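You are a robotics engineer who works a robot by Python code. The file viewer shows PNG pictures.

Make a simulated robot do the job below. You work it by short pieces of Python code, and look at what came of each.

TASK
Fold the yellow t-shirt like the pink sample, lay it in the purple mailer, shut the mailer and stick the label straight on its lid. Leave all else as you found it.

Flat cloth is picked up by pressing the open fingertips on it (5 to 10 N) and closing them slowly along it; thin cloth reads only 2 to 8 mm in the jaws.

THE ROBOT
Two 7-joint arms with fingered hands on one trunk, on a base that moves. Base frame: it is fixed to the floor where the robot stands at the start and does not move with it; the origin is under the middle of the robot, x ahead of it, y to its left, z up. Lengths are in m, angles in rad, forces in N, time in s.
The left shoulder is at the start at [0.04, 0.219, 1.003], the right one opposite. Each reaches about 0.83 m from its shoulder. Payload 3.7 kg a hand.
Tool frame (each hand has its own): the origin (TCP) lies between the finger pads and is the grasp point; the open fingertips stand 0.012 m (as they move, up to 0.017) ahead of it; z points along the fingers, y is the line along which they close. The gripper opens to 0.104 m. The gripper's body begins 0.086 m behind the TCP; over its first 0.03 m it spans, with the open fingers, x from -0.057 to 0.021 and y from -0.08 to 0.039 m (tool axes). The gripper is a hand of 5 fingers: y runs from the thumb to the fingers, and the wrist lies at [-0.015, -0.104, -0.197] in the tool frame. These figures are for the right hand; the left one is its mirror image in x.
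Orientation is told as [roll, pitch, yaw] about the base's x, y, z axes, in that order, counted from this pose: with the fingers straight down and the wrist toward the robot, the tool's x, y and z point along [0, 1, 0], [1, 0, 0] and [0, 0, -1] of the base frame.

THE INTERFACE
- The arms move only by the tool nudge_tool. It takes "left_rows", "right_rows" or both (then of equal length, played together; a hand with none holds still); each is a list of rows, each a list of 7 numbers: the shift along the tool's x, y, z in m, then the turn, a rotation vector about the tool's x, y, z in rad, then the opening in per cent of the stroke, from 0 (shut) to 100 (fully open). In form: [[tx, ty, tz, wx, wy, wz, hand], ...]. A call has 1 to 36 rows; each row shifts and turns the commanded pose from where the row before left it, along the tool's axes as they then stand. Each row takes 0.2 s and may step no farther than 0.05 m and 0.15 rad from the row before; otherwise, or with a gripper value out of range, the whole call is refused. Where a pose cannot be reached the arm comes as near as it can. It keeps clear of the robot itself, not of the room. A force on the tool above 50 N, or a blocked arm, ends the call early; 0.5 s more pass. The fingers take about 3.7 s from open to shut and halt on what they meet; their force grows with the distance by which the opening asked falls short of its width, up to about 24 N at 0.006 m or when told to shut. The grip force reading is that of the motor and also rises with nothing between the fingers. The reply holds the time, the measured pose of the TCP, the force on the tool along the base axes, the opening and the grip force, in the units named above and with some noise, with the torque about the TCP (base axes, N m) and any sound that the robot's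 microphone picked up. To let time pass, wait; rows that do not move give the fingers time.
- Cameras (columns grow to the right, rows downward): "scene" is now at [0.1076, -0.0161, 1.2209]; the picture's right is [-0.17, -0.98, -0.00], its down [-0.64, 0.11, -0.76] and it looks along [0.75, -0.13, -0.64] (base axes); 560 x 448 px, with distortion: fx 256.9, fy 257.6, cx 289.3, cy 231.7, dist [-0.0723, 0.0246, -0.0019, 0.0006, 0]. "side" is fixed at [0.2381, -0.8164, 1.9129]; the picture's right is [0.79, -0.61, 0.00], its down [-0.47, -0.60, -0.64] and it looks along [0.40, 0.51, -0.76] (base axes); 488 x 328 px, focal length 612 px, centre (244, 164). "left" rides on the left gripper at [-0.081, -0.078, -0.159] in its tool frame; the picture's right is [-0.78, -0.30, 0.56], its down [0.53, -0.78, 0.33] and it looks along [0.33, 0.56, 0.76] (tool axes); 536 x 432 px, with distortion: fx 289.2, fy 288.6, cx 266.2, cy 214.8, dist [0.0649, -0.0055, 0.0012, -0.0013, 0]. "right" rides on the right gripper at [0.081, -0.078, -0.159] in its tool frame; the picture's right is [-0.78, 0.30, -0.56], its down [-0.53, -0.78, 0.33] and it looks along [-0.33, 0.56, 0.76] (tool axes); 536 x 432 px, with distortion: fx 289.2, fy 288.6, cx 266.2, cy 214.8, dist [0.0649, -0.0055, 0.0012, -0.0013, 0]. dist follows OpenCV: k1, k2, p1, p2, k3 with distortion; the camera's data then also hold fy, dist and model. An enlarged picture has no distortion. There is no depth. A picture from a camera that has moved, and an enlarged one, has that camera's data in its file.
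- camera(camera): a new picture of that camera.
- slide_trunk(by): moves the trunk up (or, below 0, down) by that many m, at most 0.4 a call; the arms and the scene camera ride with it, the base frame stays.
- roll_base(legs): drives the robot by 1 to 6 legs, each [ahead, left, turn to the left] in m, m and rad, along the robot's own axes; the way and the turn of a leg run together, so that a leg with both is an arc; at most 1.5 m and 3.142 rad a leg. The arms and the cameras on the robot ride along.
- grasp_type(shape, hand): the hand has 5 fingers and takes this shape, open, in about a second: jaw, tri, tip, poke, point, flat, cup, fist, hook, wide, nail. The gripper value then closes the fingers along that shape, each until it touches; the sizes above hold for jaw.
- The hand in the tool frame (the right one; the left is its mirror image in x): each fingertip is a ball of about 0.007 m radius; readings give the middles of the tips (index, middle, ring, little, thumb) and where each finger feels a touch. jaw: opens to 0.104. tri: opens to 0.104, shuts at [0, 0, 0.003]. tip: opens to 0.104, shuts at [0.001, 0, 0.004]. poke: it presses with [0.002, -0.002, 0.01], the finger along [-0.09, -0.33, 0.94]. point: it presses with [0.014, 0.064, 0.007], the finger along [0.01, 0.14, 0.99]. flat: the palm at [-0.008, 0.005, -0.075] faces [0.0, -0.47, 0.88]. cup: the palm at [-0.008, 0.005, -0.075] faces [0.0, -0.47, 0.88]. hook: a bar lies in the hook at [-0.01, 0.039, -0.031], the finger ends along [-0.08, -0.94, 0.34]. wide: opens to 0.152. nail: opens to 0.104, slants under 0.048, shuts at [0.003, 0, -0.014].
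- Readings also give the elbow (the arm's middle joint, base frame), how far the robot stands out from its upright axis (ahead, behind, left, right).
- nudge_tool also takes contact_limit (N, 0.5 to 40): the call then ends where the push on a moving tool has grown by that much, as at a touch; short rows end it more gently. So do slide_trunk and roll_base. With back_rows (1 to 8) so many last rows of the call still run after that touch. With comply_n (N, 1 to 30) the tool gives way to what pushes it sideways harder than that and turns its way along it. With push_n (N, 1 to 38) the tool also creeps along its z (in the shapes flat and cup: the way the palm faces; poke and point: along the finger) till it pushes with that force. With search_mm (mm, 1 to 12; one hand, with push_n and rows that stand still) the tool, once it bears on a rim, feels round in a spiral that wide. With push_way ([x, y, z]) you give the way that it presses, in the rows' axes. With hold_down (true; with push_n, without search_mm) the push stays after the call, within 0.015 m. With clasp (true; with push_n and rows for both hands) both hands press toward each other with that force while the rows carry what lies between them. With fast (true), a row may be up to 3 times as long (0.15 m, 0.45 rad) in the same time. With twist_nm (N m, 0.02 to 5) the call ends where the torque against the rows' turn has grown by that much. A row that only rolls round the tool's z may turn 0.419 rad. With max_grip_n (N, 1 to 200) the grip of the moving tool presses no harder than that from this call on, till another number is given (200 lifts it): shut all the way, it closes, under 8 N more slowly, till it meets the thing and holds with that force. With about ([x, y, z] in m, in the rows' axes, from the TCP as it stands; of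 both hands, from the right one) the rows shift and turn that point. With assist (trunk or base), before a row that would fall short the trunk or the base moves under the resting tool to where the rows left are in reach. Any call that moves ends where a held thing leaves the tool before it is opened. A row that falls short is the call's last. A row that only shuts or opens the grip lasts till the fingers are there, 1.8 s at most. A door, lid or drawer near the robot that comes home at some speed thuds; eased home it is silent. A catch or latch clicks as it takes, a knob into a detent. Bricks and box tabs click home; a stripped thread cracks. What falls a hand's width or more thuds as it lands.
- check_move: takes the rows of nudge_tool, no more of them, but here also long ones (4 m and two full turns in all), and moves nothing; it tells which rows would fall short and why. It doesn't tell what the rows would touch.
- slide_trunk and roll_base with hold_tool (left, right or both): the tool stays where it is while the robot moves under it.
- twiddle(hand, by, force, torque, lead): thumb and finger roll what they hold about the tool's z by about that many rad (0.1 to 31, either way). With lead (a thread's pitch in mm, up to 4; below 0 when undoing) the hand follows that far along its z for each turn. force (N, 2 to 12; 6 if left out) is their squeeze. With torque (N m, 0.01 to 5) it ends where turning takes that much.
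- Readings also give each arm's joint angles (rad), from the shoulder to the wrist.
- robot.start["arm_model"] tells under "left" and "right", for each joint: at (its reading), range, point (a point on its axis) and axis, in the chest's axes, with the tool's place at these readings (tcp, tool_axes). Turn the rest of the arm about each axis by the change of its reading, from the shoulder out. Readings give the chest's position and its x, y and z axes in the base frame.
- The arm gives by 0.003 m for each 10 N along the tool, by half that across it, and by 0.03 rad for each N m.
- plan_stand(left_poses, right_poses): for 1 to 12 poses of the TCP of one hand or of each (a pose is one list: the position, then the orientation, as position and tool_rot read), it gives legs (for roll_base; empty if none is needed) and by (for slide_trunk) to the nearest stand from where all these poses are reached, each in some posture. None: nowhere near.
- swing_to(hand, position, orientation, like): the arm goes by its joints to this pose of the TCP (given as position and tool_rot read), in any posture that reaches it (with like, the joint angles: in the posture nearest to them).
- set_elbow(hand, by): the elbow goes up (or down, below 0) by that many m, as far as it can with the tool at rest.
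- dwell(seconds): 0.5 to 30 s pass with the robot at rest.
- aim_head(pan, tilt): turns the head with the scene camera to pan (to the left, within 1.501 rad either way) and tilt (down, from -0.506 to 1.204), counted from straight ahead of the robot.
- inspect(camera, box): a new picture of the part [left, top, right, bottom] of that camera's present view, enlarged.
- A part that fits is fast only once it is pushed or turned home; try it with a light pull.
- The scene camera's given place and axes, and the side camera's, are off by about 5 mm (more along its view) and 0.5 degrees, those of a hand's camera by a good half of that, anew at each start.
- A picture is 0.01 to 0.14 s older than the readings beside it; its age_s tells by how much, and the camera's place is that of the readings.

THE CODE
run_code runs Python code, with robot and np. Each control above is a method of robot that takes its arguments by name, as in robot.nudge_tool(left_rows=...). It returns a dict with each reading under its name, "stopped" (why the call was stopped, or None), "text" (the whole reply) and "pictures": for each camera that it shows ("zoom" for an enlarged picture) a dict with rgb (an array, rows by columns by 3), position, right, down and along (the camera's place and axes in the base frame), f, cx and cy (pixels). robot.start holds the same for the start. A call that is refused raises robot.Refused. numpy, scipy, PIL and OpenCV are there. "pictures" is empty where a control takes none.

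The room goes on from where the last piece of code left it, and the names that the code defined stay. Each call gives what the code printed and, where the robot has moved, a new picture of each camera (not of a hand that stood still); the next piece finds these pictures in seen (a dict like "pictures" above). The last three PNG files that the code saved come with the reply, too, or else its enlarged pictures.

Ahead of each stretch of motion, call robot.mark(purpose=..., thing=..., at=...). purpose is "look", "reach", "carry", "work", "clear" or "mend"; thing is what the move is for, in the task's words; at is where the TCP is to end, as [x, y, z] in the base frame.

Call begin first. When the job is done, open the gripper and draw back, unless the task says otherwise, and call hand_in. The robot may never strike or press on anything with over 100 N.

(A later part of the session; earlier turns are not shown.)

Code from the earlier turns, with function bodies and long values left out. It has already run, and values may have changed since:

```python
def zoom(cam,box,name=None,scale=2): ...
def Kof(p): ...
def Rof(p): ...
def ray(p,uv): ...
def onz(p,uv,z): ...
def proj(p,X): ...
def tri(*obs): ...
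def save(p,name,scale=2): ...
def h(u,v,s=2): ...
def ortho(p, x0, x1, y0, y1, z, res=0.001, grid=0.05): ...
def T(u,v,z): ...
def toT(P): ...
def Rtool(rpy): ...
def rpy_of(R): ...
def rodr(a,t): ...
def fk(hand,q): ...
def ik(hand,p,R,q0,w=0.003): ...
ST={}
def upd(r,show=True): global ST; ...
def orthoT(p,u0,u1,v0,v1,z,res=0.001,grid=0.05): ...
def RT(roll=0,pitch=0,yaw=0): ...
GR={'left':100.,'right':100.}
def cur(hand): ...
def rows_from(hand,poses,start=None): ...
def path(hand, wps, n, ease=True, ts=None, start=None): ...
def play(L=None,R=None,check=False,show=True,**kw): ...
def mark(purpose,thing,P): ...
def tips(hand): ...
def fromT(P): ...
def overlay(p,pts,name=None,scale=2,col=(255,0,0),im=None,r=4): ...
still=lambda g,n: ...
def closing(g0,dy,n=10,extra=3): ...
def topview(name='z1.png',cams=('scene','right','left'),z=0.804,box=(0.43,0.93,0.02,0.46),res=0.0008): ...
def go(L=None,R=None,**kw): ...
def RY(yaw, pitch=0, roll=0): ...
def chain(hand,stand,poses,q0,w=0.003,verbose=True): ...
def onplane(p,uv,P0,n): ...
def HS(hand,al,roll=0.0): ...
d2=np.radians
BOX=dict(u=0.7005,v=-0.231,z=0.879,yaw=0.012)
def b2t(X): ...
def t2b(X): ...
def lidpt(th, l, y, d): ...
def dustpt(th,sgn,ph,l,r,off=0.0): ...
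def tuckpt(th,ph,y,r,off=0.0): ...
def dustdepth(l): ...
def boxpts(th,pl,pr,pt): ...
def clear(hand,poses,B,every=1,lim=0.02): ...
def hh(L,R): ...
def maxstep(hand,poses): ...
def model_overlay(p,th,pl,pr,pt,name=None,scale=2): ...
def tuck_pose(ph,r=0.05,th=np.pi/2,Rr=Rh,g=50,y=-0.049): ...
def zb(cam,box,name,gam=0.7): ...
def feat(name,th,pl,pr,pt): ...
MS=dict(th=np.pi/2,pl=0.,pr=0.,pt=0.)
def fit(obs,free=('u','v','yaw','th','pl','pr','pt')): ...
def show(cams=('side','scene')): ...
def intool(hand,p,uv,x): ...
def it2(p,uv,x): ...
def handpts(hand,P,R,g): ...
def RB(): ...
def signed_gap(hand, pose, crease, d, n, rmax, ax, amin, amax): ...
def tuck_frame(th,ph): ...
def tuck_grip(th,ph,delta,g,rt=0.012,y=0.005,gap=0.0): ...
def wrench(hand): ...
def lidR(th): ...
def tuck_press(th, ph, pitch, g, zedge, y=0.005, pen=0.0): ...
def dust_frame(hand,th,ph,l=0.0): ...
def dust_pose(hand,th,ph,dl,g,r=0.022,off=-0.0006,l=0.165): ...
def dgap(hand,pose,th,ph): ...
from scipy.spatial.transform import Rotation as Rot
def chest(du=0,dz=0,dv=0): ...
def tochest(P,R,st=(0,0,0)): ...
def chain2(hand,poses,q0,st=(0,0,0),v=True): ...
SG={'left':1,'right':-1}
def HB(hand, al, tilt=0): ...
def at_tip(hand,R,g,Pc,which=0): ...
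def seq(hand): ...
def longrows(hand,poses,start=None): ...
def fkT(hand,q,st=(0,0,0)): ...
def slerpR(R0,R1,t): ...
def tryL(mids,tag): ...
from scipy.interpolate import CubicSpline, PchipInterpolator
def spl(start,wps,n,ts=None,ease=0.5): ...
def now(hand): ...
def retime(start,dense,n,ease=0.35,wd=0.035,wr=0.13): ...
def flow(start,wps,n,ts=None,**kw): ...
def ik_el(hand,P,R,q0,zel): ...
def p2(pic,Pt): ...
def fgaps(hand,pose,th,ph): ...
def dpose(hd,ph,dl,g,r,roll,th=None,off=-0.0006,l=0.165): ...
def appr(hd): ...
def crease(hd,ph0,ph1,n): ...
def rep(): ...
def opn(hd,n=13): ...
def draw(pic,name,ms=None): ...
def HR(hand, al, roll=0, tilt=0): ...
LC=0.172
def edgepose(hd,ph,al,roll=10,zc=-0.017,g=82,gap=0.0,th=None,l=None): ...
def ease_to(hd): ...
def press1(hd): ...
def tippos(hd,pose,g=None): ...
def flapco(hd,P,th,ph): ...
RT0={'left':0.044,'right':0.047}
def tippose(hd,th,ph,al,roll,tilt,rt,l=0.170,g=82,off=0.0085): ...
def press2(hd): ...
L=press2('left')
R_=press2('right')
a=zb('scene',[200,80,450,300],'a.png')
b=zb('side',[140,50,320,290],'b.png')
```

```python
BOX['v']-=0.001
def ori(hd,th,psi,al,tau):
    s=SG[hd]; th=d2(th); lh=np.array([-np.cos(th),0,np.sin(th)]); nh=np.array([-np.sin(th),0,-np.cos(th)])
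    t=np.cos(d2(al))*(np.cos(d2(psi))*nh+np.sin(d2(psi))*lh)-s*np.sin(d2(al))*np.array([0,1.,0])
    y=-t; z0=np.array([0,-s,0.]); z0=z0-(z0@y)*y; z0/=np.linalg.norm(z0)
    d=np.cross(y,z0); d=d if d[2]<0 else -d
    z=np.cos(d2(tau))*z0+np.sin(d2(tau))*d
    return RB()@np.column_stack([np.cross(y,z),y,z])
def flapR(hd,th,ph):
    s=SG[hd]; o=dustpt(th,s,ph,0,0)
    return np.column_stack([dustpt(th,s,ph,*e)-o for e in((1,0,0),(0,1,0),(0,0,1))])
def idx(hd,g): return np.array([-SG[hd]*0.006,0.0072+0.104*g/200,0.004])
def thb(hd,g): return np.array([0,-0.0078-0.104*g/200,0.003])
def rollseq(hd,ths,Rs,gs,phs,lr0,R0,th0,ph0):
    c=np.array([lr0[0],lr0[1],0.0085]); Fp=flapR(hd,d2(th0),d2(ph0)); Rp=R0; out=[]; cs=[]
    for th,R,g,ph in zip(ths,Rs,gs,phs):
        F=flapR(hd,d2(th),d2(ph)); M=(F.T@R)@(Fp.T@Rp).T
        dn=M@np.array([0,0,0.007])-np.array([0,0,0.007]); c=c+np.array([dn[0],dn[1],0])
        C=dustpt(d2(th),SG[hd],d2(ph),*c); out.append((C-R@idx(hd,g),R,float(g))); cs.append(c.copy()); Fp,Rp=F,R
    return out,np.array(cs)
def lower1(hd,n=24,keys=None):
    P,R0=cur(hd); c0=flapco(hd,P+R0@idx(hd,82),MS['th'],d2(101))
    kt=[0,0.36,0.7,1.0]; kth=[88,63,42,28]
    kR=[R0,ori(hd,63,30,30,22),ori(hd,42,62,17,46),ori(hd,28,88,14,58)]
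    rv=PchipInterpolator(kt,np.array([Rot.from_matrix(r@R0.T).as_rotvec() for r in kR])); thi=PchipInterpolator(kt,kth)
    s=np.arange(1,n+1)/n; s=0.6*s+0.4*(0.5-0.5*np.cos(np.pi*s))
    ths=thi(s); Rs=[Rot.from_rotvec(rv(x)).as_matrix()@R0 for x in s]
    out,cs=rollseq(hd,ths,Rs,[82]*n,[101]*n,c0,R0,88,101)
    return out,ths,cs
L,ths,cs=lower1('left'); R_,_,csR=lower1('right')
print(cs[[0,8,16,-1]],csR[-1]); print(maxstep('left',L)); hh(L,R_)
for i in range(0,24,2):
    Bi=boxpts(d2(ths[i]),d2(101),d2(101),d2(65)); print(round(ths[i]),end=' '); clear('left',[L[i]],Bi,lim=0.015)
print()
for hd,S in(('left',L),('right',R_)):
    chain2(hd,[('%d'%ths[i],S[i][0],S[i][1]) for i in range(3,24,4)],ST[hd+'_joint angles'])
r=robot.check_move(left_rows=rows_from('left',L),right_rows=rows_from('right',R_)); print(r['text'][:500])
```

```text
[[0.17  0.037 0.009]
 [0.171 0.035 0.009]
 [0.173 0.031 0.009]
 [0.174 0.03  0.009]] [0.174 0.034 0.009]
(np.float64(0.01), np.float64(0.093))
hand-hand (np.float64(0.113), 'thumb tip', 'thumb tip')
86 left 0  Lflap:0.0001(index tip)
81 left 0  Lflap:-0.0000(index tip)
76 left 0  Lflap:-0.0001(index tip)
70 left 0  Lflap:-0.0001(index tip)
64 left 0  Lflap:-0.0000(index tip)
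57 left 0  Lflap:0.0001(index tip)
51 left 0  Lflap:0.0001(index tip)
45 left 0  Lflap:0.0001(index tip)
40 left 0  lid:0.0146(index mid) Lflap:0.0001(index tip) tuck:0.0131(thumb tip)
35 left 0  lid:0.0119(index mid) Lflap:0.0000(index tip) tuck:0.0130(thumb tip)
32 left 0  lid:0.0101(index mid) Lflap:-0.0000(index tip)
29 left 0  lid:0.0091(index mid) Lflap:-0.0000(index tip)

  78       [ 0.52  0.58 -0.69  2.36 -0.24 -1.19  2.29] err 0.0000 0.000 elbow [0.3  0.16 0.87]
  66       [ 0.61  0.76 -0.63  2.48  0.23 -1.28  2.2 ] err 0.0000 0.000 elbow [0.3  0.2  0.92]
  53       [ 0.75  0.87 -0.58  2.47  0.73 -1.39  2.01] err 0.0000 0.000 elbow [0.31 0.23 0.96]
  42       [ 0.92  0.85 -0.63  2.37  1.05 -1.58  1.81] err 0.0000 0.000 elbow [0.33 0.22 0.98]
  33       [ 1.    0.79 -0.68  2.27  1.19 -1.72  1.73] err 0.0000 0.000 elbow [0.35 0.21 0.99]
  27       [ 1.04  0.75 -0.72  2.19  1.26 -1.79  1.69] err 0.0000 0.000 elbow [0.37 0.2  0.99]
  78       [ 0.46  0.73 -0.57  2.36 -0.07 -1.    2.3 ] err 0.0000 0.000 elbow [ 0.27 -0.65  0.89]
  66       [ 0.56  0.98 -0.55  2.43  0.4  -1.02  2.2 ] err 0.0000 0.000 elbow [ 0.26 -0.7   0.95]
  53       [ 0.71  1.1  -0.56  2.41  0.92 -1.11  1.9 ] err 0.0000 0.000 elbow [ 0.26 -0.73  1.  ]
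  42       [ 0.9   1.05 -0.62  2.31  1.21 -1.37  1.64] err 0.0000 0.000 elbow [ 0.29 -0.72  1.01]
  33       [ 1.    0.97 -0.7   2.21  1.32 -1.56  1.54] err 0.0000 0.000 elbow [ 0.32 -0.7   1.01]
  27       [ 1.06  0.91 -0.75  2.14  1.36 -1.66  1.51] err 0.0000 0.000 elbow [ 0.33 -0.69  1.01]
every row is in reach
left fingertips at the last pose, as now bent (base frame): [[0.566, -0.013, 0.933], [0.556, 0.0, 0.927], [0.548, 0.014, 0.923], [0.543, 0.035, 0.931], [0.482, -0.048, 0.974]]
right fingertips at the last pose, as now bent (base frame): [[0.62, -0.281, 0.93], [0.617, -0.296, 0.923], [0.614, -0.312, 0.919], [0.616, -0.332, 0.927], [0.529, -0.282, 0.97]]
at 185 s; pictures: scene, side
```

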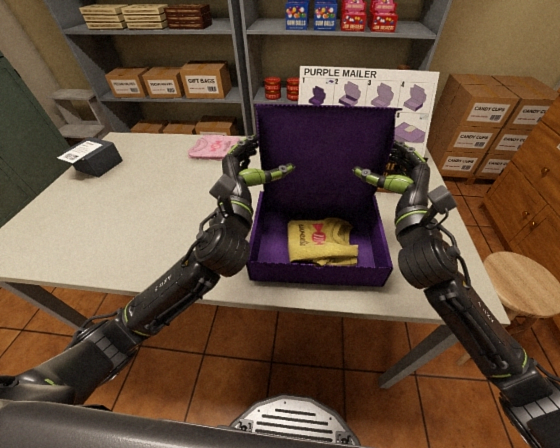

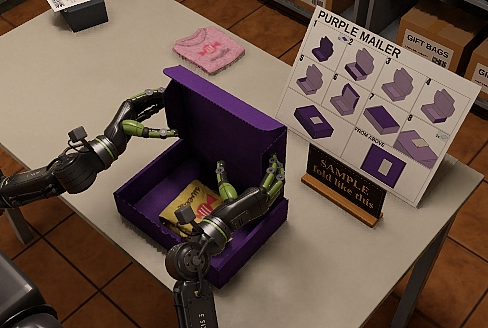

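```python
def lower1(hd,n=24,K=((63,40,27,34),(42,68,16,50),(28,88,14,58))):
    P,R0=cur(hd); c0=flapco(hd,P+R0@idx(hd,82),MS['th'],d2(101))
    kt=[0,0.42,0.74,1.0]; kth=[88]+[k[0] for k in K]
    kR=[R0]+[ori(hd,*k) for k in K]
    rv=PchipInterpolator(kt,np.array([Rot.from_matrix(r@R0.T).as_rotvec() for r in kR])); thi=PchipInterpolator(kt,kth)
    s=np.arange(1,n+1)/n; s=0.6*s+0.4*(0.5-0.5*np.cos(np.pi*s))
    ths=thi(s); Rs=[Rot.from_rotvec(rv(x)).as_matrix()@R0 for x in s]
    out,cs=rollseq(hd,ths,Rs,[82]*n,[101]*n,c0,R0,88,101)
    return out,ths,cs
print(ST['clock'],GR)
for K in [((63,40,27,34),(42,68,16,50),(28,88,14,58)),((63,46,24,42),(42,72,15,54),(28,88,14,58))]:
    L,ths,cs=lower1('left',K=K); R_,_,csR=lower1('right',K=K)
    qL,eL=chain2('left',[('',p[0],p[1]) for p in L],ST['left_joint angles'],v=False)
    qR,eR=chain2('right',[('',p[0],p[1]) for p in R_],ST['right_joint angles'],v=False)
    print(K,'q4max',qL[:,3].max().round(3),qR[:,3].max().round(3),'q6min',qL[:,5].min().round(2),eL.round(4),eR.round(4),maxstep('left',L),cs[-1],csR[-1])
    worst={}
    for i in range(24):
        Bi=boxpts(d2(ths[i]),d2(101),d2(101),d2(65)); pts,rad,nm=handpts('left',*L[i])
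        from scipy.spatial import cKDTree
        for k in('tuck','lid','walls'):
            d=cKDTree(Bi[k]).query(pts)[0]-rad; j=d.argmin()
            if k not in worst or d[j]<worst[k][0]: worst[k]=(round(d[j],4),nm[j],round(ths[i]))
    print(worst)
```

```text
185.1 {'left': 82.0, 'right': 82.0}
((63, 40, 27, 34), (42, 68, 16, 50), (28, 88, 14, 58)) q4max 2.396 2.37 q6min -1.9 0.0 0.0 (np.float64(0.01), np.float64(0.094)) [0.174 0.031 0.009] [0.174 0.035 0.009]
{'tuck': (np.float64(0.014), 'thumb tip', 39), 'lid': (np.float64(0.0103), 'index mid', 28), 'walls': (np.float64(0.0432), 'middle tip', 28)}
((63, 46, 24, 42), (42, 72, 15, 54), (28, 88, 14, 58)) q4max 2.363 2.344 q6min -1.94 0.0 0.0 (np.float64(0.01), np.float64(0.121)) [0.174 0.031 0.009] [0.175 0.035 0.009]
{'tuck': (np.float64(0.0145), 'thumb tip', 44), 'lid': (np.float64(0.0104), 'index mid', 28), 'walls': (np.float64(0.0431), 'middle tip', 28)}
at 185 s; pictures: none, as the robot has not moved
```

```python
K=((63,40,27,34),(42,68,16,50),(28,88,14,58))
LL_,ths,cs=lower1('left',K=K); RR_,_,csR=lower1('right',K=K)
k=11; print(ths.round(0))
mark('work','lid of the purple mailer',RR_[k-1][0])
r=go(LL_[:k],RR_[:k])
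rep()
a=zb('scene',[200,110,450,310],'a.png'); b=zb('side',[120,50,320,290],'b.png')
MS['th']=d2(ths[k-1]); draw(a,'a.png'); draw(b,'b.png')
```

```text
[86. 85. 83. 81. 78. 76. 73. 70. 67. 64. 61. 58. 54. 51. 48. 44. 42. 39. 37. 34. 33. 31. 29. 28.]
t=187.9 stopped=None
 left T=[ 0.563 -0.126  1.022] rot=[-0.841  0.213  0.661] F=[0.5, 0.0, -0.2] w=0.0855 g=0.2
 right T=[ 0.567 -0.368  1.02 ] rot=[ 0.841  0.218 -0.248] F=[0.2, 0.3, 0.0] w=0.0865 g=0.0
  | left joints allow a turn about the tool's z of: [1.222, -1.222] | right joints allow a turn about the tool's z of: [1.396, -1.047]
left q [ 0.9   0.67 -0.5   2.33  0.87 -1.72  1.91] box [-0.161  0.121  0.143] w (array([ 0.49, -0.1 , -0.2 ]), array([ 0.004,  0.02 , -0.03 ])) touch None
right q [ 0.93  0.92 -0.55  2.28  1.07 -1.45  1.83] box [-0.164 -0.12   0.141] w (array([0.26, 0.25, 0.  ]), array([-0.023,  0.035, -0.01 ])) touch None
at 188 s; pictures: scene, right, left, side, a.png, b.png
```

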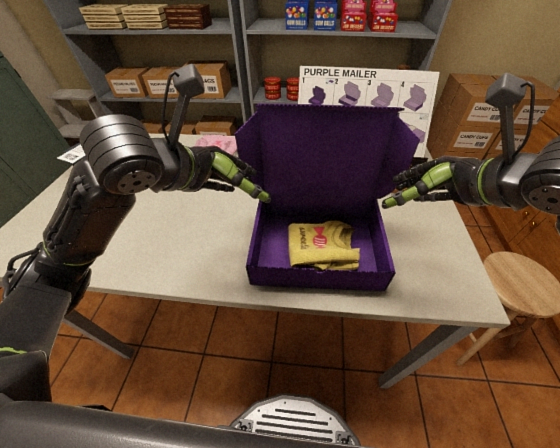

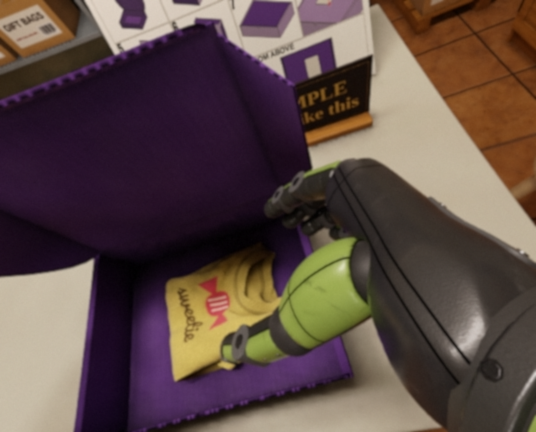

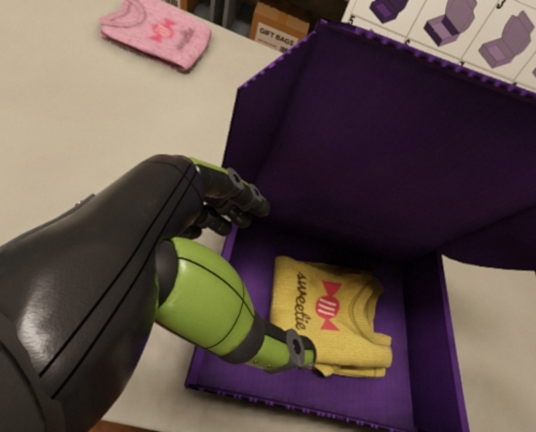

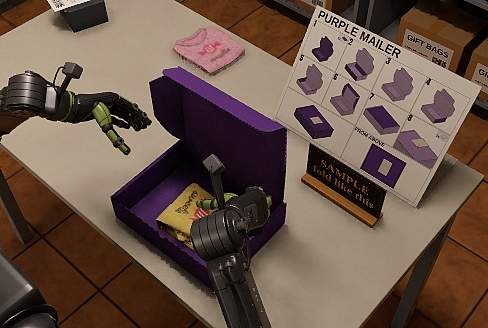

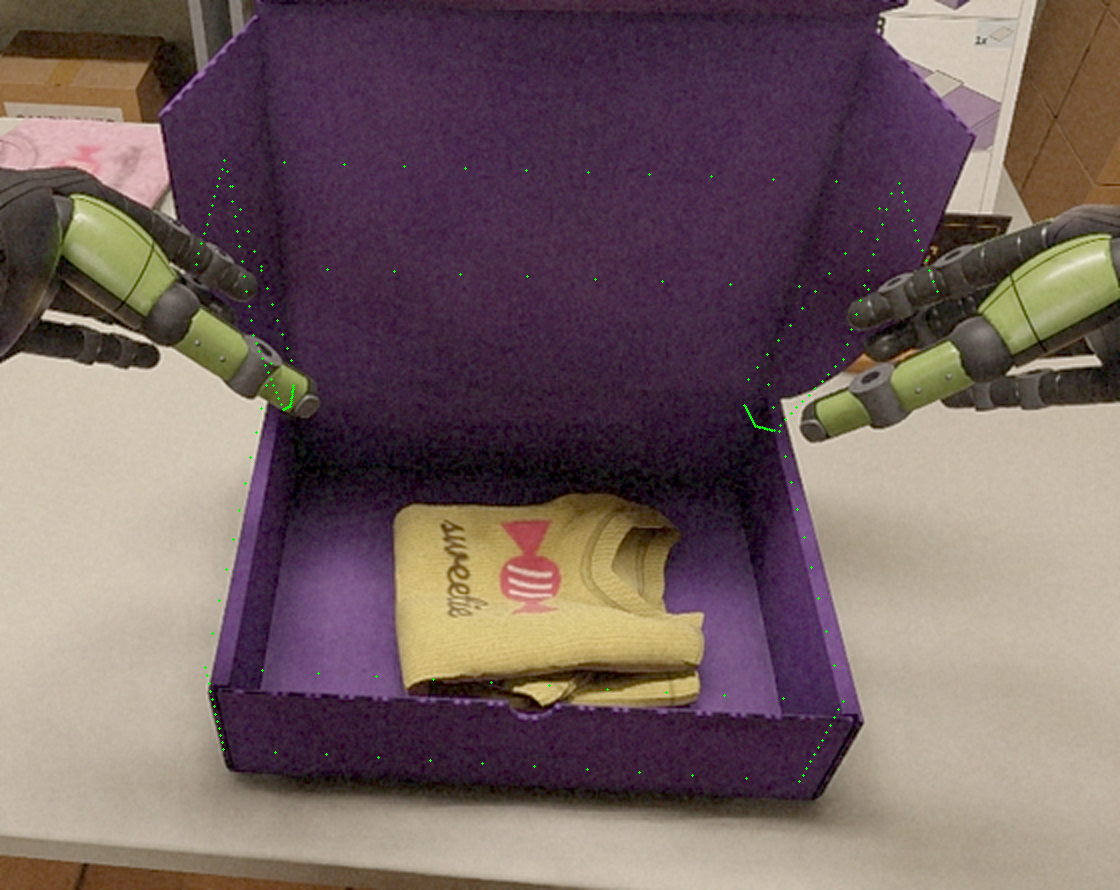

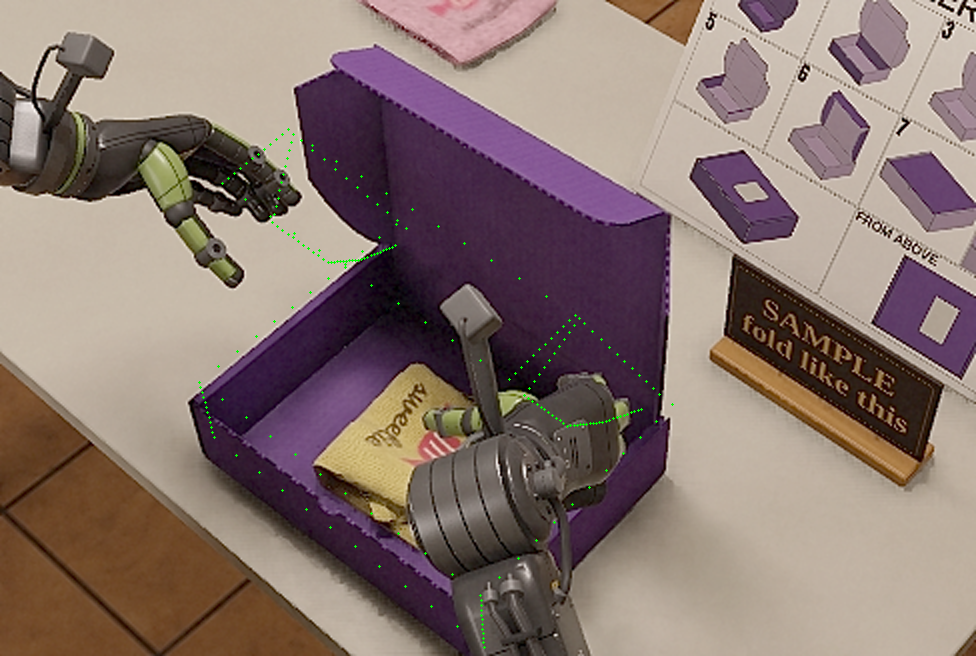

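```python
MS['th']=d2(87); MS['pl']=MS['pr']=d2(52)
a=zb('scene',[200,85,450,305],'a.png'); b=zb('side',[120,50,320,290],'b.png')
```

```text
at 188 s; pictures: a.png, b.png
```

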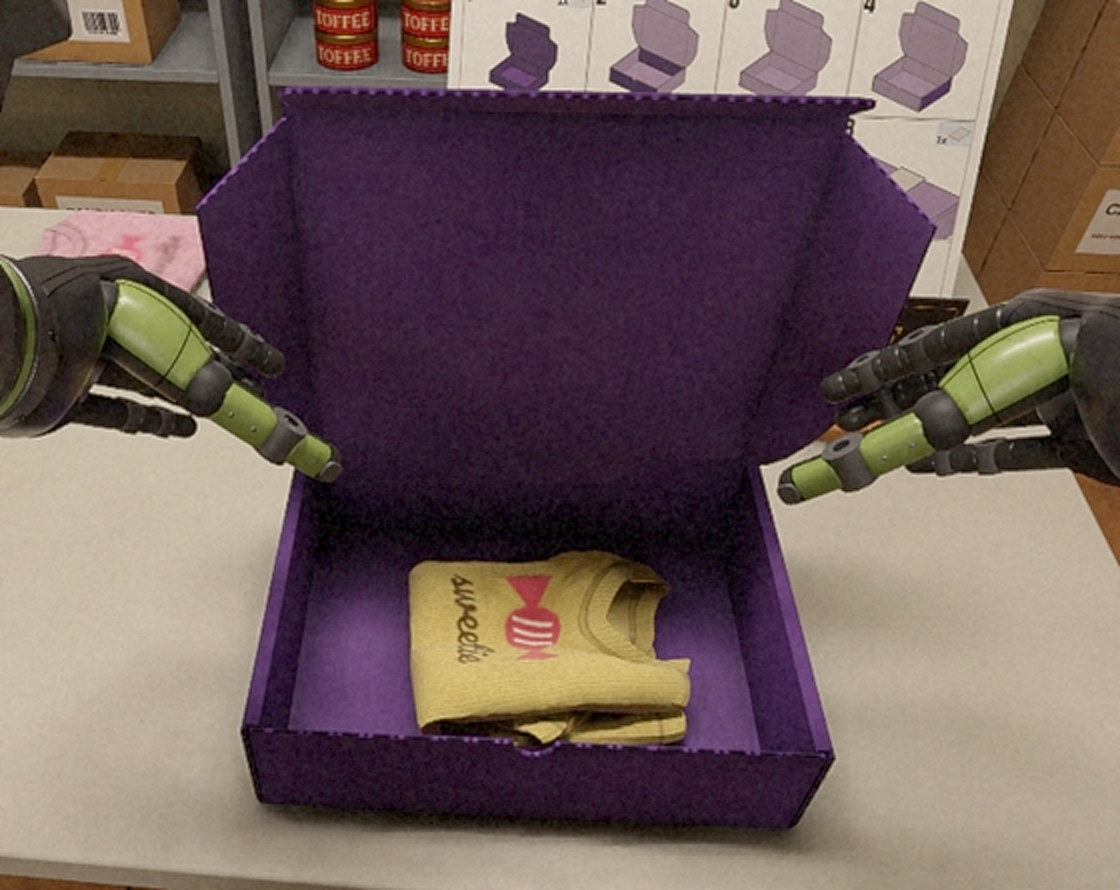

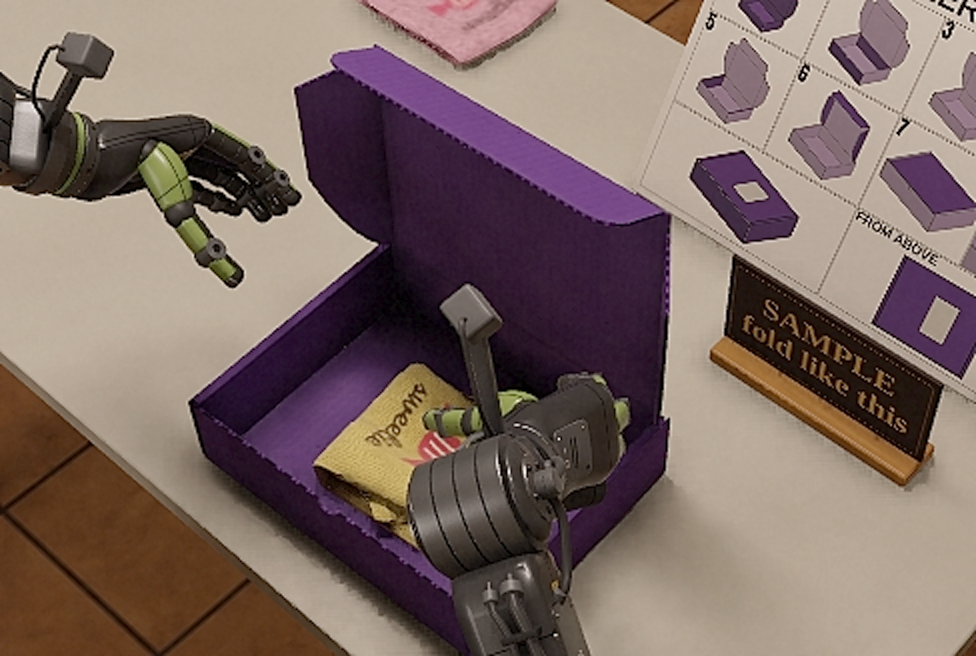

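```python
obs=[(a,'FLt',(243,727)),(a,'FRt',(834,756)),(a,'FLb',(258,801)),(a,'FRb',(797,826)),(a,'Ltip',(196,209)),(a,'Rtip',(937,228)),(a,'TL',(288,110)),(a,'TR',(845,122)),
     (b,'FLt',(190,401)),(b,'FLb',(206,458)),(b,'BRt',(668,420)),(b,'BRb',(665,478)),(b,'TL',(378,45)),(b,'TR',(668,213)),(b,'Ltip',(294,88))]
fit(obs,free=('u','v','yaw','th','pl','pr'))
print(BOX,{k:round(np.degrees(v),1) for k,v in MS.items()})
draw(a,'a.png'); draw(b,'b.png')
```

```text
u 0.7143 v -0.2478 yaw 2.4 | th 89.4 pl 50.7 pr 52.1 pt 65.0 {'FLt0': 3.9, 'FRt1': 2.2, 'FLb2': 4.2, 'FRb3': 3.7, 'Ltip4': 1.9, 'Rtip5': 2.5, 'TL6': 2.9, 'TR7': 3.8, 'FLt8': 2.3, 'FLb9': 3.8, 'BRt10': 2.7, 'BRb11': 5.4, 'TL12': 2.7, 'TR13': 0.3, 'Ltip14': 2.1}
{'u': 0.7142544466082196, 'v': -0.24784718243909298, 'z': 0.879, 'yaw': 0.04131487540947022} {'th': np.float64(89.4), 'pl': np.float64(50.7), 'pr': np.float64(52.1), 'pt': np.float64(65.0)}
at 188 s; pictures: a.png, b.png
```

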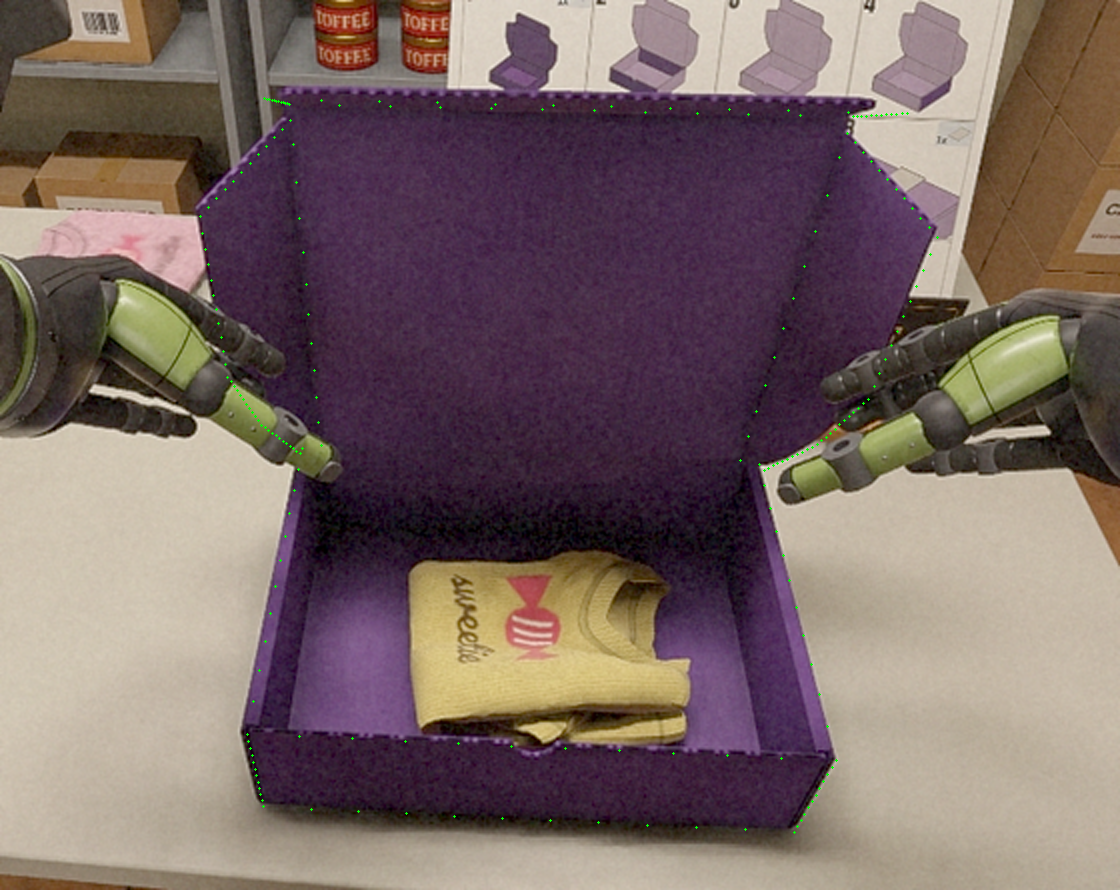

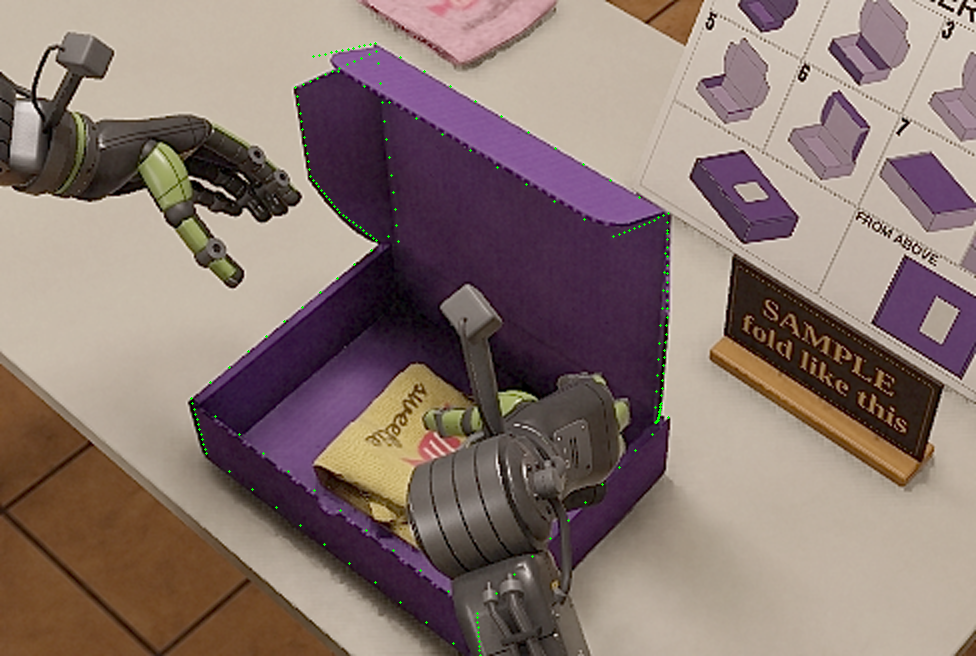

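```python
def lidax(th):
    th=d2(th); return np.array([-np.cos(th),0,np.sin(th)]),np.array([-np.sin(th),0,-np.cos(th)])
def Lori(hd,th,al,sig):
    s=SG[hd]; lh,nh=lidax(th); ey=np.array([0,s,0.])
    y=-np.cos(d2(al))*nh+np.sin(d2(al))*ey; z0=-np.sin(d2(al))*nh-np.cos(d2(al))*ey
    z=np.cos(d2(sig))*z0-np.sin(d2(sig))*lh
    return RB()@np.column_stack([np.cross(y,z),y,z])
def Lpose(hd,th,ph,al,sig,g,rt=0.025,l=0.175,off=0.0085):
    R=Lori(hd,th,al,sig); C=dustpt(d2(th),SG[hd],d2(ph),l,rt,off)
    return (C-R@thb(hd,g),R,g)
def lidco(P,th):
    p=t2b(P); lh,nh=lidax(th); return np.array([p@lh,p[1],p@nh])
for al,sig in[(-35,20),(-35,40),(-45,25),(-45,40),(-45,55)]:
    for hd in('left','right'):
        P0,R0=cur(hd); p1=Lpose(hd,89,100,al,sig,31)
        pre=[(P0+(p1[0]-P0)*t+RB()@np.array([0,SG[hd]*0.1*np.sin(np.pi*t),0]),slerpR(R0,p1[1],t)) for t in np.linspace(0,1,9)[1:]]
        S=[('',p[0],p[1]) for p in pre]+[('',*Lpose(hd,t,100,al,sig,31)[:2]) for t in np.linspace(89,18,8)]
        q,e=chain2(hd,S,ST[hd+'_joint angles'],v=False)
        el=fkT(hd,q[8])[2]; el2=fkT(hd,q[-1])[2]
        print(al,sig,hd,'err',round(e,4),'q89',q[8].round(2),'q18',q[-1].round(2),'q6min',q[:,5].min().round(2),'q5max',q[:,4].max().round(2),'el',el[3].round(2),el2[3].round(2),'wr',el2[5].round(2))
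```

```text
-35 20 left err 0.0 q89 [ 1.19  0.31 -0.26  0.83  1.67 -1.6   0.19] q18 [ 0.23  0.32  0.1   1.95  1.68 -1.29 -0.81] q6min -1.6 q5max 1.68 el [0.44 0.08 1.01] [0.24 0.09 0.81] wr [0.49 0.09 0.97]
-35 20 right err 0.0008 q89 [ 1.52  0.26 -0.45  0.14  1.77 -1.76 -0.21] q18 [ 0.31  0.45  0.1   1.75  1.89 -1.39 -0.93] q6min -1.76 q5max 1.89 el [ 0.46 -0.52  1.1 ] [ 0.25 -0.59  0.84] wr [ 0.52 -0.6   0.97]
-35 40 left err 0.0 q89 [ 1.26  0.36 -0.4   0.98  1.53 -1.59  0.17] q18 [ 0.04  0.46 -0.    2.21  1.46 -0.86 -0.81] q6min -1.59 q5max 1.53 el [0.44 0.09 1.03] [0.18 0.13 0.82] wr [0.42 0.06 0.97]
-35 40 right err 0.0001 q89 [ 1.43  0.36 -0.54  0.63  1.67 -1.66 -0.09] q18 [ 0.1   0.5   0.12  2.04  1.74 -1.04 -1.  ] q6min -1.66 q5max 1.74 el [ 0.45 -0.55  1.08] [ 0.19 -0.6   0.83] wr [ 0.45 -0.58  0.97]
-45 25 left err 0.0001 q89 [ 1.4   0.23 -0.33  0.46  1.64 -1.76 -0.08] q18 [ 0.28  0.39  0.02  2.03  1.54 -1.3  -0.74] q6min -1.76 q5max 1.66 el [0.46 0.06 1.07] [0.25 0.11 0.83] wr [0.48 0.07 1.  ]
-45 25 right err 0.0137 q89 [ 1.56  0.24 -0.5   0.13  1.74 -1.82 -0.3 ] q18 [ 0.35  0.52  0.03  1.85  1.78 -1.36 -0.9 ] q6min -1.82 q5max 1.83 el [ 0.46 -0.51  1.12] [ 0.26 -0.61  0.85] wr [ 0.51 -0.59  1.  ]
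-45 40 left err 0.0001 q89 [ 1.38  0.28 -0.42  0.7   1.56 -1.72 -0.06] q18 [ 0.15  0.49 -0.05  2.22  1.36 -1.   -0.73] q6min -1.72 q5max 1.57 el [0.46 0.07 1.06] [0.21 0.14 0.83] wr [0.43 0.05 1.  ]
-45 40 right err 0.0045 q89 [ 1.63  0.21 -0.59  0.13  1.63 -1.79 -0.43] q18 [ 0.18  0.57  0.06  2.05  1.65 -1.12 -0.95] q6min -1.79 q5max 1.71 el [ 0.46 -0.5   1.14] [ 0.22 -0.62  0.84] wr [ 0.46 -0.57  1.  ]
-45 55 left err 0.0 q89 [ 1.38  0.32 -0.51  0.91  1.47 -1.67 -0.05] q18 [ 0.06  0.69 -0.23  2.37  0.95 -0.62 -0.51] q6min -1.67 q5max 1.48 el [0.45 0.08 1.06] [0.19 0.19 0.86] wr [0.39 0.03 0.99]
-45 55 right err 0.0001 q89 [ 1.53  0.31 -0.63  0.59  1.58 -1.72 -0.31] q18 [ 0.02  0.67  0.01  2.22  1.49 -0.76 -0.97] q6min -1.72 q5max 1.63 el [ 0.45 -0.54  1.1 ] [ 0.17 -0.64  0.86] wr [ 0.41 -0.55  0.99]
at 188 s; pictures: none, as the robot has not moved
```

```python
TH0=np.degrees(MS['th']); AL=-40; SIG0=55; LT=0.180
from scipy.optimize import brentq
def nidx(g,sig=SIG0):
    p=Lpose('left',TH0,100,AL,sig,g,0.025,LT); return lidco(p[0]+p[1]@idx('left',g),TH0)
GL_=brentq(lambda g:nidx(g)[2]+0.009,5,70); print('g',GL_,nidx(GL_),nidx(GL_,25))
GL_=round(GL_)
def clr(hd,poses,Bs,skip=()):
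    worst={}
    for i,p in enumerate(poses):
        Bi=Bs[i] if isinstance(Bs,list) else Bs
        pts,rad,nm=handpts(hd,*p); keep=np.array([not any(x.startswith(s_) for s_ in skip) for x in nm]); nm=np.array(nm)[keep]
        for k in Bi:
            d=cKDTree(Bi[k]).query(pts[keep])[0]-rad[keep]-0.0015; j=d.argmin()
            if k not in worst or d[j]<worst[k][0]: worst[k]=(round(float(d[j]),4),str(nm[j]),i)
    print(hd,{k:v for k,v in worst.items() if v[0]<0.03})
def regrip(hd,n=26):
    s=SG[hd]; P0,R0=cur(hd); ph=np.degrees(MS['pl' if hd=='left' else 'pr'])
    c=Lpose(hd,TH0,ph,AL,SIG0,GL_,0.031,LT,off=0.0085+0.004)
    w=[(b2t(np.array([-0.125,s*0.205,0.165])),slerpR(R0,c[1],0.3),68),
       (b2t(np.array([-0.045,s*0.228,0.19])),slerpR(R0,c[1],0.68),52),
       (c[0]+RB()@np.array([0.012,s*0.035,0.012]),slerpR(R0,c[1],0.95),GL_+8),c]
    return flow(now(hd),w,n,ts=[0.3,0.58,0.82,1.0],ease=0.5)
L=regrip('left'); R_=regrip('right'); B=boxpts(**MS)
print(maxstep('left',L),maxstep('right',R_)); clr('left',L[:-1],B); clr('right',R_[:-1],B)
def pressL(hd,n=9):
    ph0=np.degrees(MS['pl' if hd=='left' else 'pr']); out=[]
    for s in np.linspace(0,1,n):
        ph=ph0+(100-ph0)*s; out.append(Lpose(hd,TH0,ph,AL,SIG0,GL_,0.031-0.006*s,LT))
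    return out
PL_=pressL('left'); PR_=pressL('right')
clr('left',PL_,[boxpts(MS['th'],d2(p),d2(p),MS['pt']) for p in np.linspace(51,100,9)],skip=('thumb tip','index tip'))
for hd,S in(('left',L+PL_),('right',R_+PR_)):
    q,e=chain2(hd,[('',p[0],p[1]) for p in S],ST[hd+'_joint angles'],v=False); print(hd,e,q[:,3].min(),q[:,5].min(),q[-1].round(2))
r=robot.check_move(left_rows=rows_from('left',L+PL_),right_rows=rows_from('right',R_+PR_)); print(r['text'][:300])
```

```text
g 34.05791202659215 [ 0.183  0.103 -0.009] [ 0.185  0.104 -0.01 ]
(np.float64(0.014), np.float64(0.066)) (np.float64(0.014), np.float64(0.069))
left {'lid': (0.0163, 'index tip', 24), 'Lflap': (0.0126, 'thumb tip', 24)}
right {'lid': (0.0161, 'index tip', 24), 'Rflap': (0.013, 'thumb tip', 24)}
left {'lid': (0.0091, 'middle tip', 7), 'Lflap': (0.0111, 'thumb mid', 0), 'tuck': (0.0198, 'index mid', 7)}
left 1.4678832454904826e-05 0.7686154213303575 -1.68913538998604 [ 1.37  0.35 -0.52  0.98  1.45 -1.63  0.05]
right 0.0028338948348596814 0.13177441132442994 -1.7097231752531075 [ 1.5   0.35 -0.63  0.69  1.57 -1.68 -0.19]
right hand would fall short: row 22 (row 22: the arm is stretched; short by 0.007 m and 0.017 rad; another posture of the arm reaches the last pose; with assist the robot looks for a place from which the rows are in reach)
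left fingertips at the last pose, as now bent (base frame): [[0.753, -0.029,
at 188 s; pictures: scene, side
```

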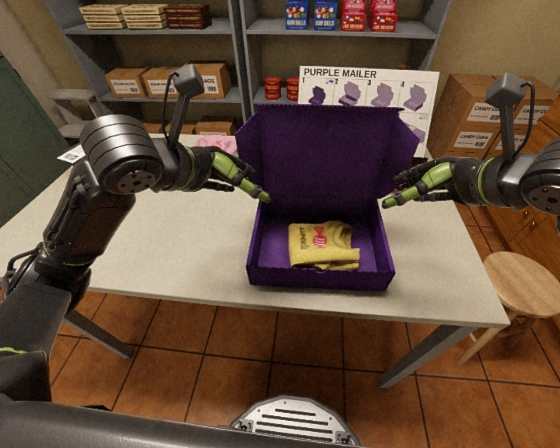

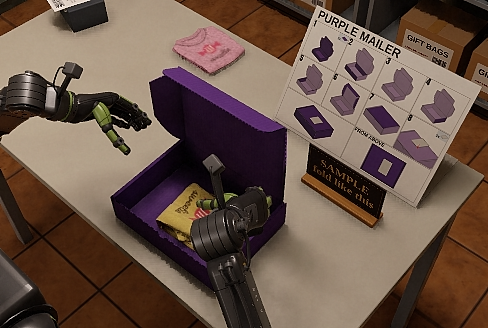

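```python
AL=-36; AL0=-24
GL_=round(brentq(lambda g:nidx(g)[2]+0.009,5,70)); print(GL_,nidx(GL_))
def regrip(hd,n=20):
    s=SG[hd]; P0,R0=cur(hd); ph=np.degrees(MS['pl' if hd=='left' else 'pr'])
    c=Lpose(hd,TH0,ph,AL0,SIG0,GL_,0.033,LT,off=0.0085+0.004)
    w=[(b2t(np.array([-0.125,s*0.200,0.165])),slerpR(R0,c[1],0.3),66),
       (b2t(np.array([-0.05,s*0.218,0.188])),slerpR(R0,c[1],0.68),48),
       (c[0]+RB()@np.array([0.005,s*0.028,0.010]),slerpR(R0,c[1],0.93),GL_+6),c]
    return flow(now(hd),w,n,ts=[0.3,0.58,0.82,1.0],ease=0.5)
def pressL(hd,n=10):
    ph0=np.degrees(MS['pl' if hd=='left' else 'pr']); out=[]
    for s in np.linspace(0,1,n):
        ph=ph0+(100-ph0)*s; out.append(Lpose(hd,TH0,ph,AL0+(AL-AL0)*s,SIG0,GL_,0.033-0.008*s,LT))
    return out
L=regrip('left'); R_=regrip('right'); PL_=pressL('left'); PR_=pressL('right')
print(maxstep('left',L+PL_),maxstep('right',R_+PR_)); clr('left',L[:-1],B); clr('right',R_[:-1],B)
clr('left',PL_,[boxpts(MS['th'],d2(p),d2(p),MS['pt']) for p in np.linspace(51,100,10)],skip=('thumb tip',))
for hd,S in(('left',L+PL_),('right',R_+PR_)):
    q,e=chain2(hd,[('',p[0],p[1]) for p in S],ST[hd+'_joint angles'],v=False); print(hd,e,q[:,3].min(),q[:,5].min(),q[-1].round(2))
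r=robot.check_move(left_rows=rows_from('left',L+PL_),right_rows=rows_from('right',R_+PR_)); print(r['text'][:200])
if 'every row is in reach' in r['text']:
    mark('mend','side flaps and lid of the purple mailer',R_[-1][0])
    r=go(L,R_); rep()
    a=zb('scene',[190,60,460,305],'a.png'); b=zb('side',[120,20,340,290],'b.png'); draw(a,'a.png'); draw(b,'b.png')
```

```text
31 [ 0.183  0.107 -0.009]
(np.float64(0.016), np.float64(0.068)) (np.float64(0.016), np.float64(0.072))
left {'lid': (0.0227, 'index tip', 18), 'Lflap': (0.0119, 'thumb tip', 18)}
right {'lid': (0.0221, 'index tip', 18), 'Rflap': (0.0126, 'thumb tip', 18)}
left {'lid': (0.0002, 'index tip', 9), 'Lflap': (0.0076, 'index tip', 3), 'tuck': (0.0199, 'index mid', 9)}
left 9.429025068330994e-06 1.0652288052820678 -1.6899539182395142 [ 1.34  0.38 -0.52  1.07  1.43 -1.6   0.15]
right 1.3307453299221238e-05 0.8069548710912364 -1.6323024466245641 [ 1.45  0.4  -0.63  0.81  1.57 -1.63 -0.09]
every row is in reach
left fingertips at the last pose, as now bent (base frame): [[0.754, -0.024, 1.062], [0.76, -0.011, 1.052], [0.767, 0.002, 1.045], [0.776, 0.022, 1.051], [0.665, 0.021, 1.058]]
r
t=192.6 stopped=None
 left T=[ 0.711 -0.09   1.061] rot=[-0.607 -0.009 -0.202] F=[0.4, 0.0, 0.2] w=0.0317 g=0.1
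 right T=[ 0.724 -0.405  1.062] rot=[ 0.604 -0.005  0.637] F=[0.0, 0.3, 0.2] w=0.0333 g=0.1
  | left joints allow a turn about the tool's z of: [1.047, -1.745] | right joints allow a turn about the tool's z of: [1.571, -0.524]
left q [ 1.29  0.48 -0.52  1.22  1.37 -1.52  0.34] box [0.003 0.158 0.182] w (array([ 0.39, -0.09,  0.2 ]), array([ 0.05,  0.04, -0.04])) touch None
right q [ 1.4   0.5  -0.61  0.97  1.5  -1.55  0.1 ] box [ 0.004 -0.157  0.183] w (array([0.06, 0.29, 0.2 ]), array([-0.039,  0.009, -0.01 ])) touch None
at 193 s; pictures: scene, right, left, side, a.png, b.png
```

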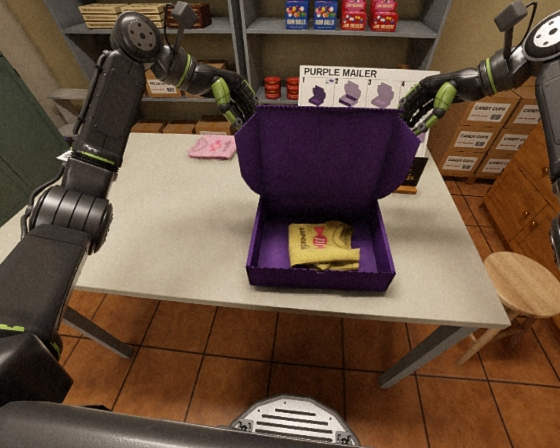

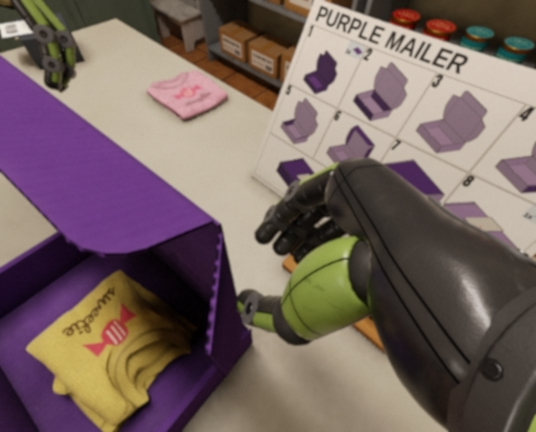

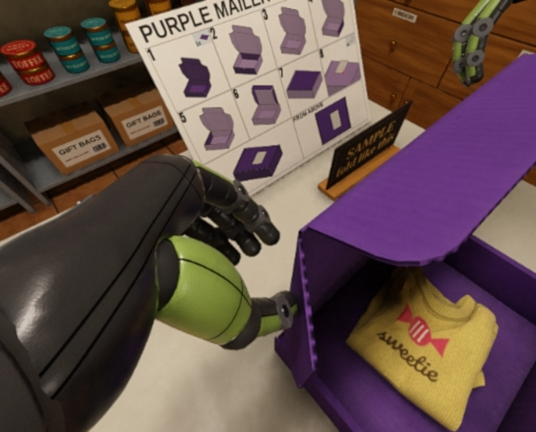

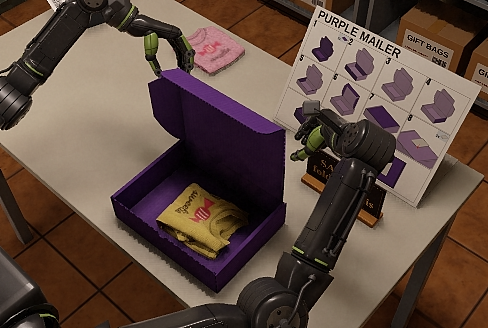

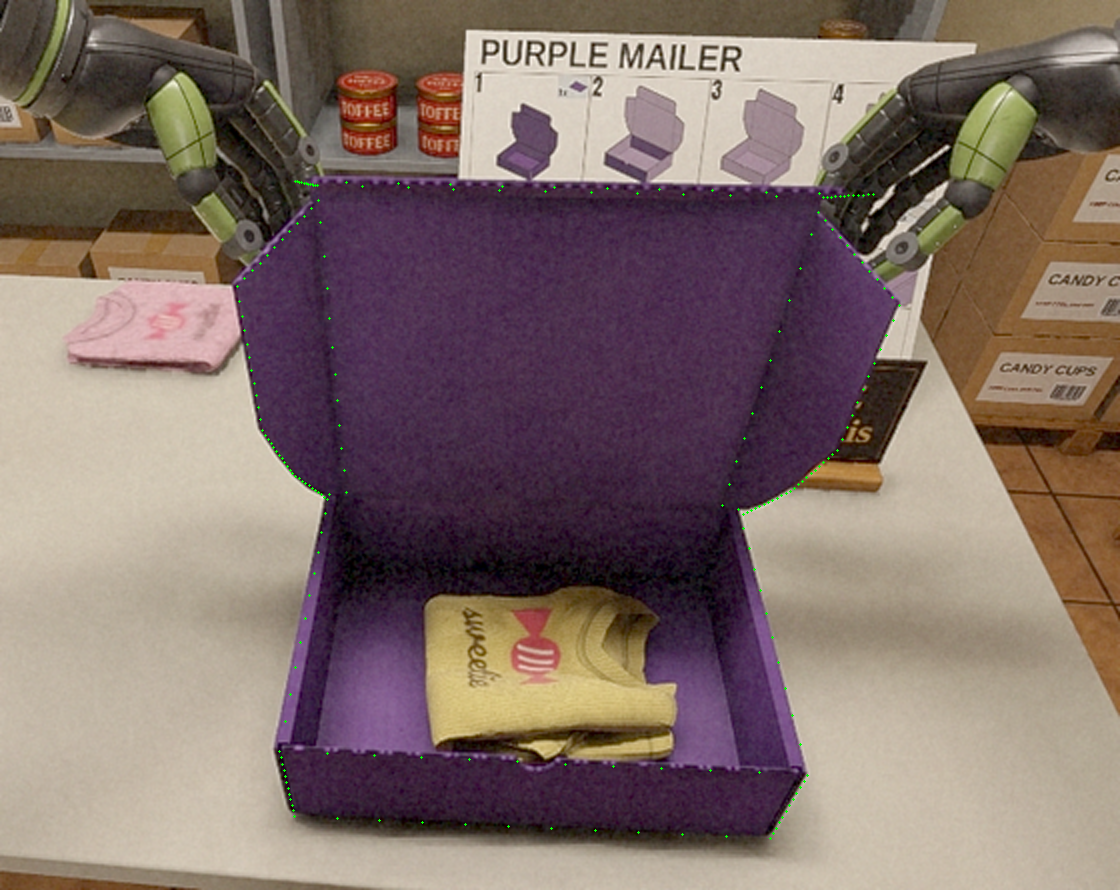

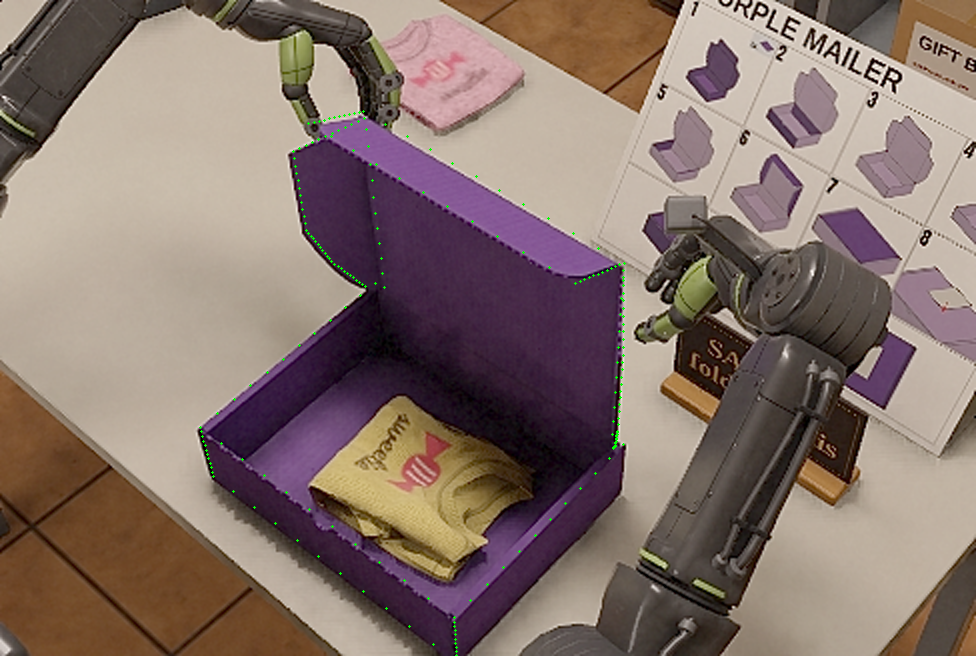

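```python
zl=zb('left',[200,170,420,400],'a.png'); zr=zb('right',[110,170,330,400],'b.png')
draw(zl,'a.png'); draw(zr,'b.png')
for hd in('left','right'):
    P,R=cur(hd); t=np.array(ST[hd+'_fingertips'])
    print(hd,'thumb in side zoom',(2*p2(b,P+R@t[4])).round(0),'in scene',(2*p2(a,P+R@t[4])).round(0),'index',(2*p2(b,P+R@t[0])).round(0))
```

```text
left thumb in side zoom [328. 140.] in scene [267. 266.] index [381. 126.]
right thumb in side zoom [638. 327.] in scene [862. 281.] index [645. 279.]
at 193 s; pictures: a.png, b.png
```

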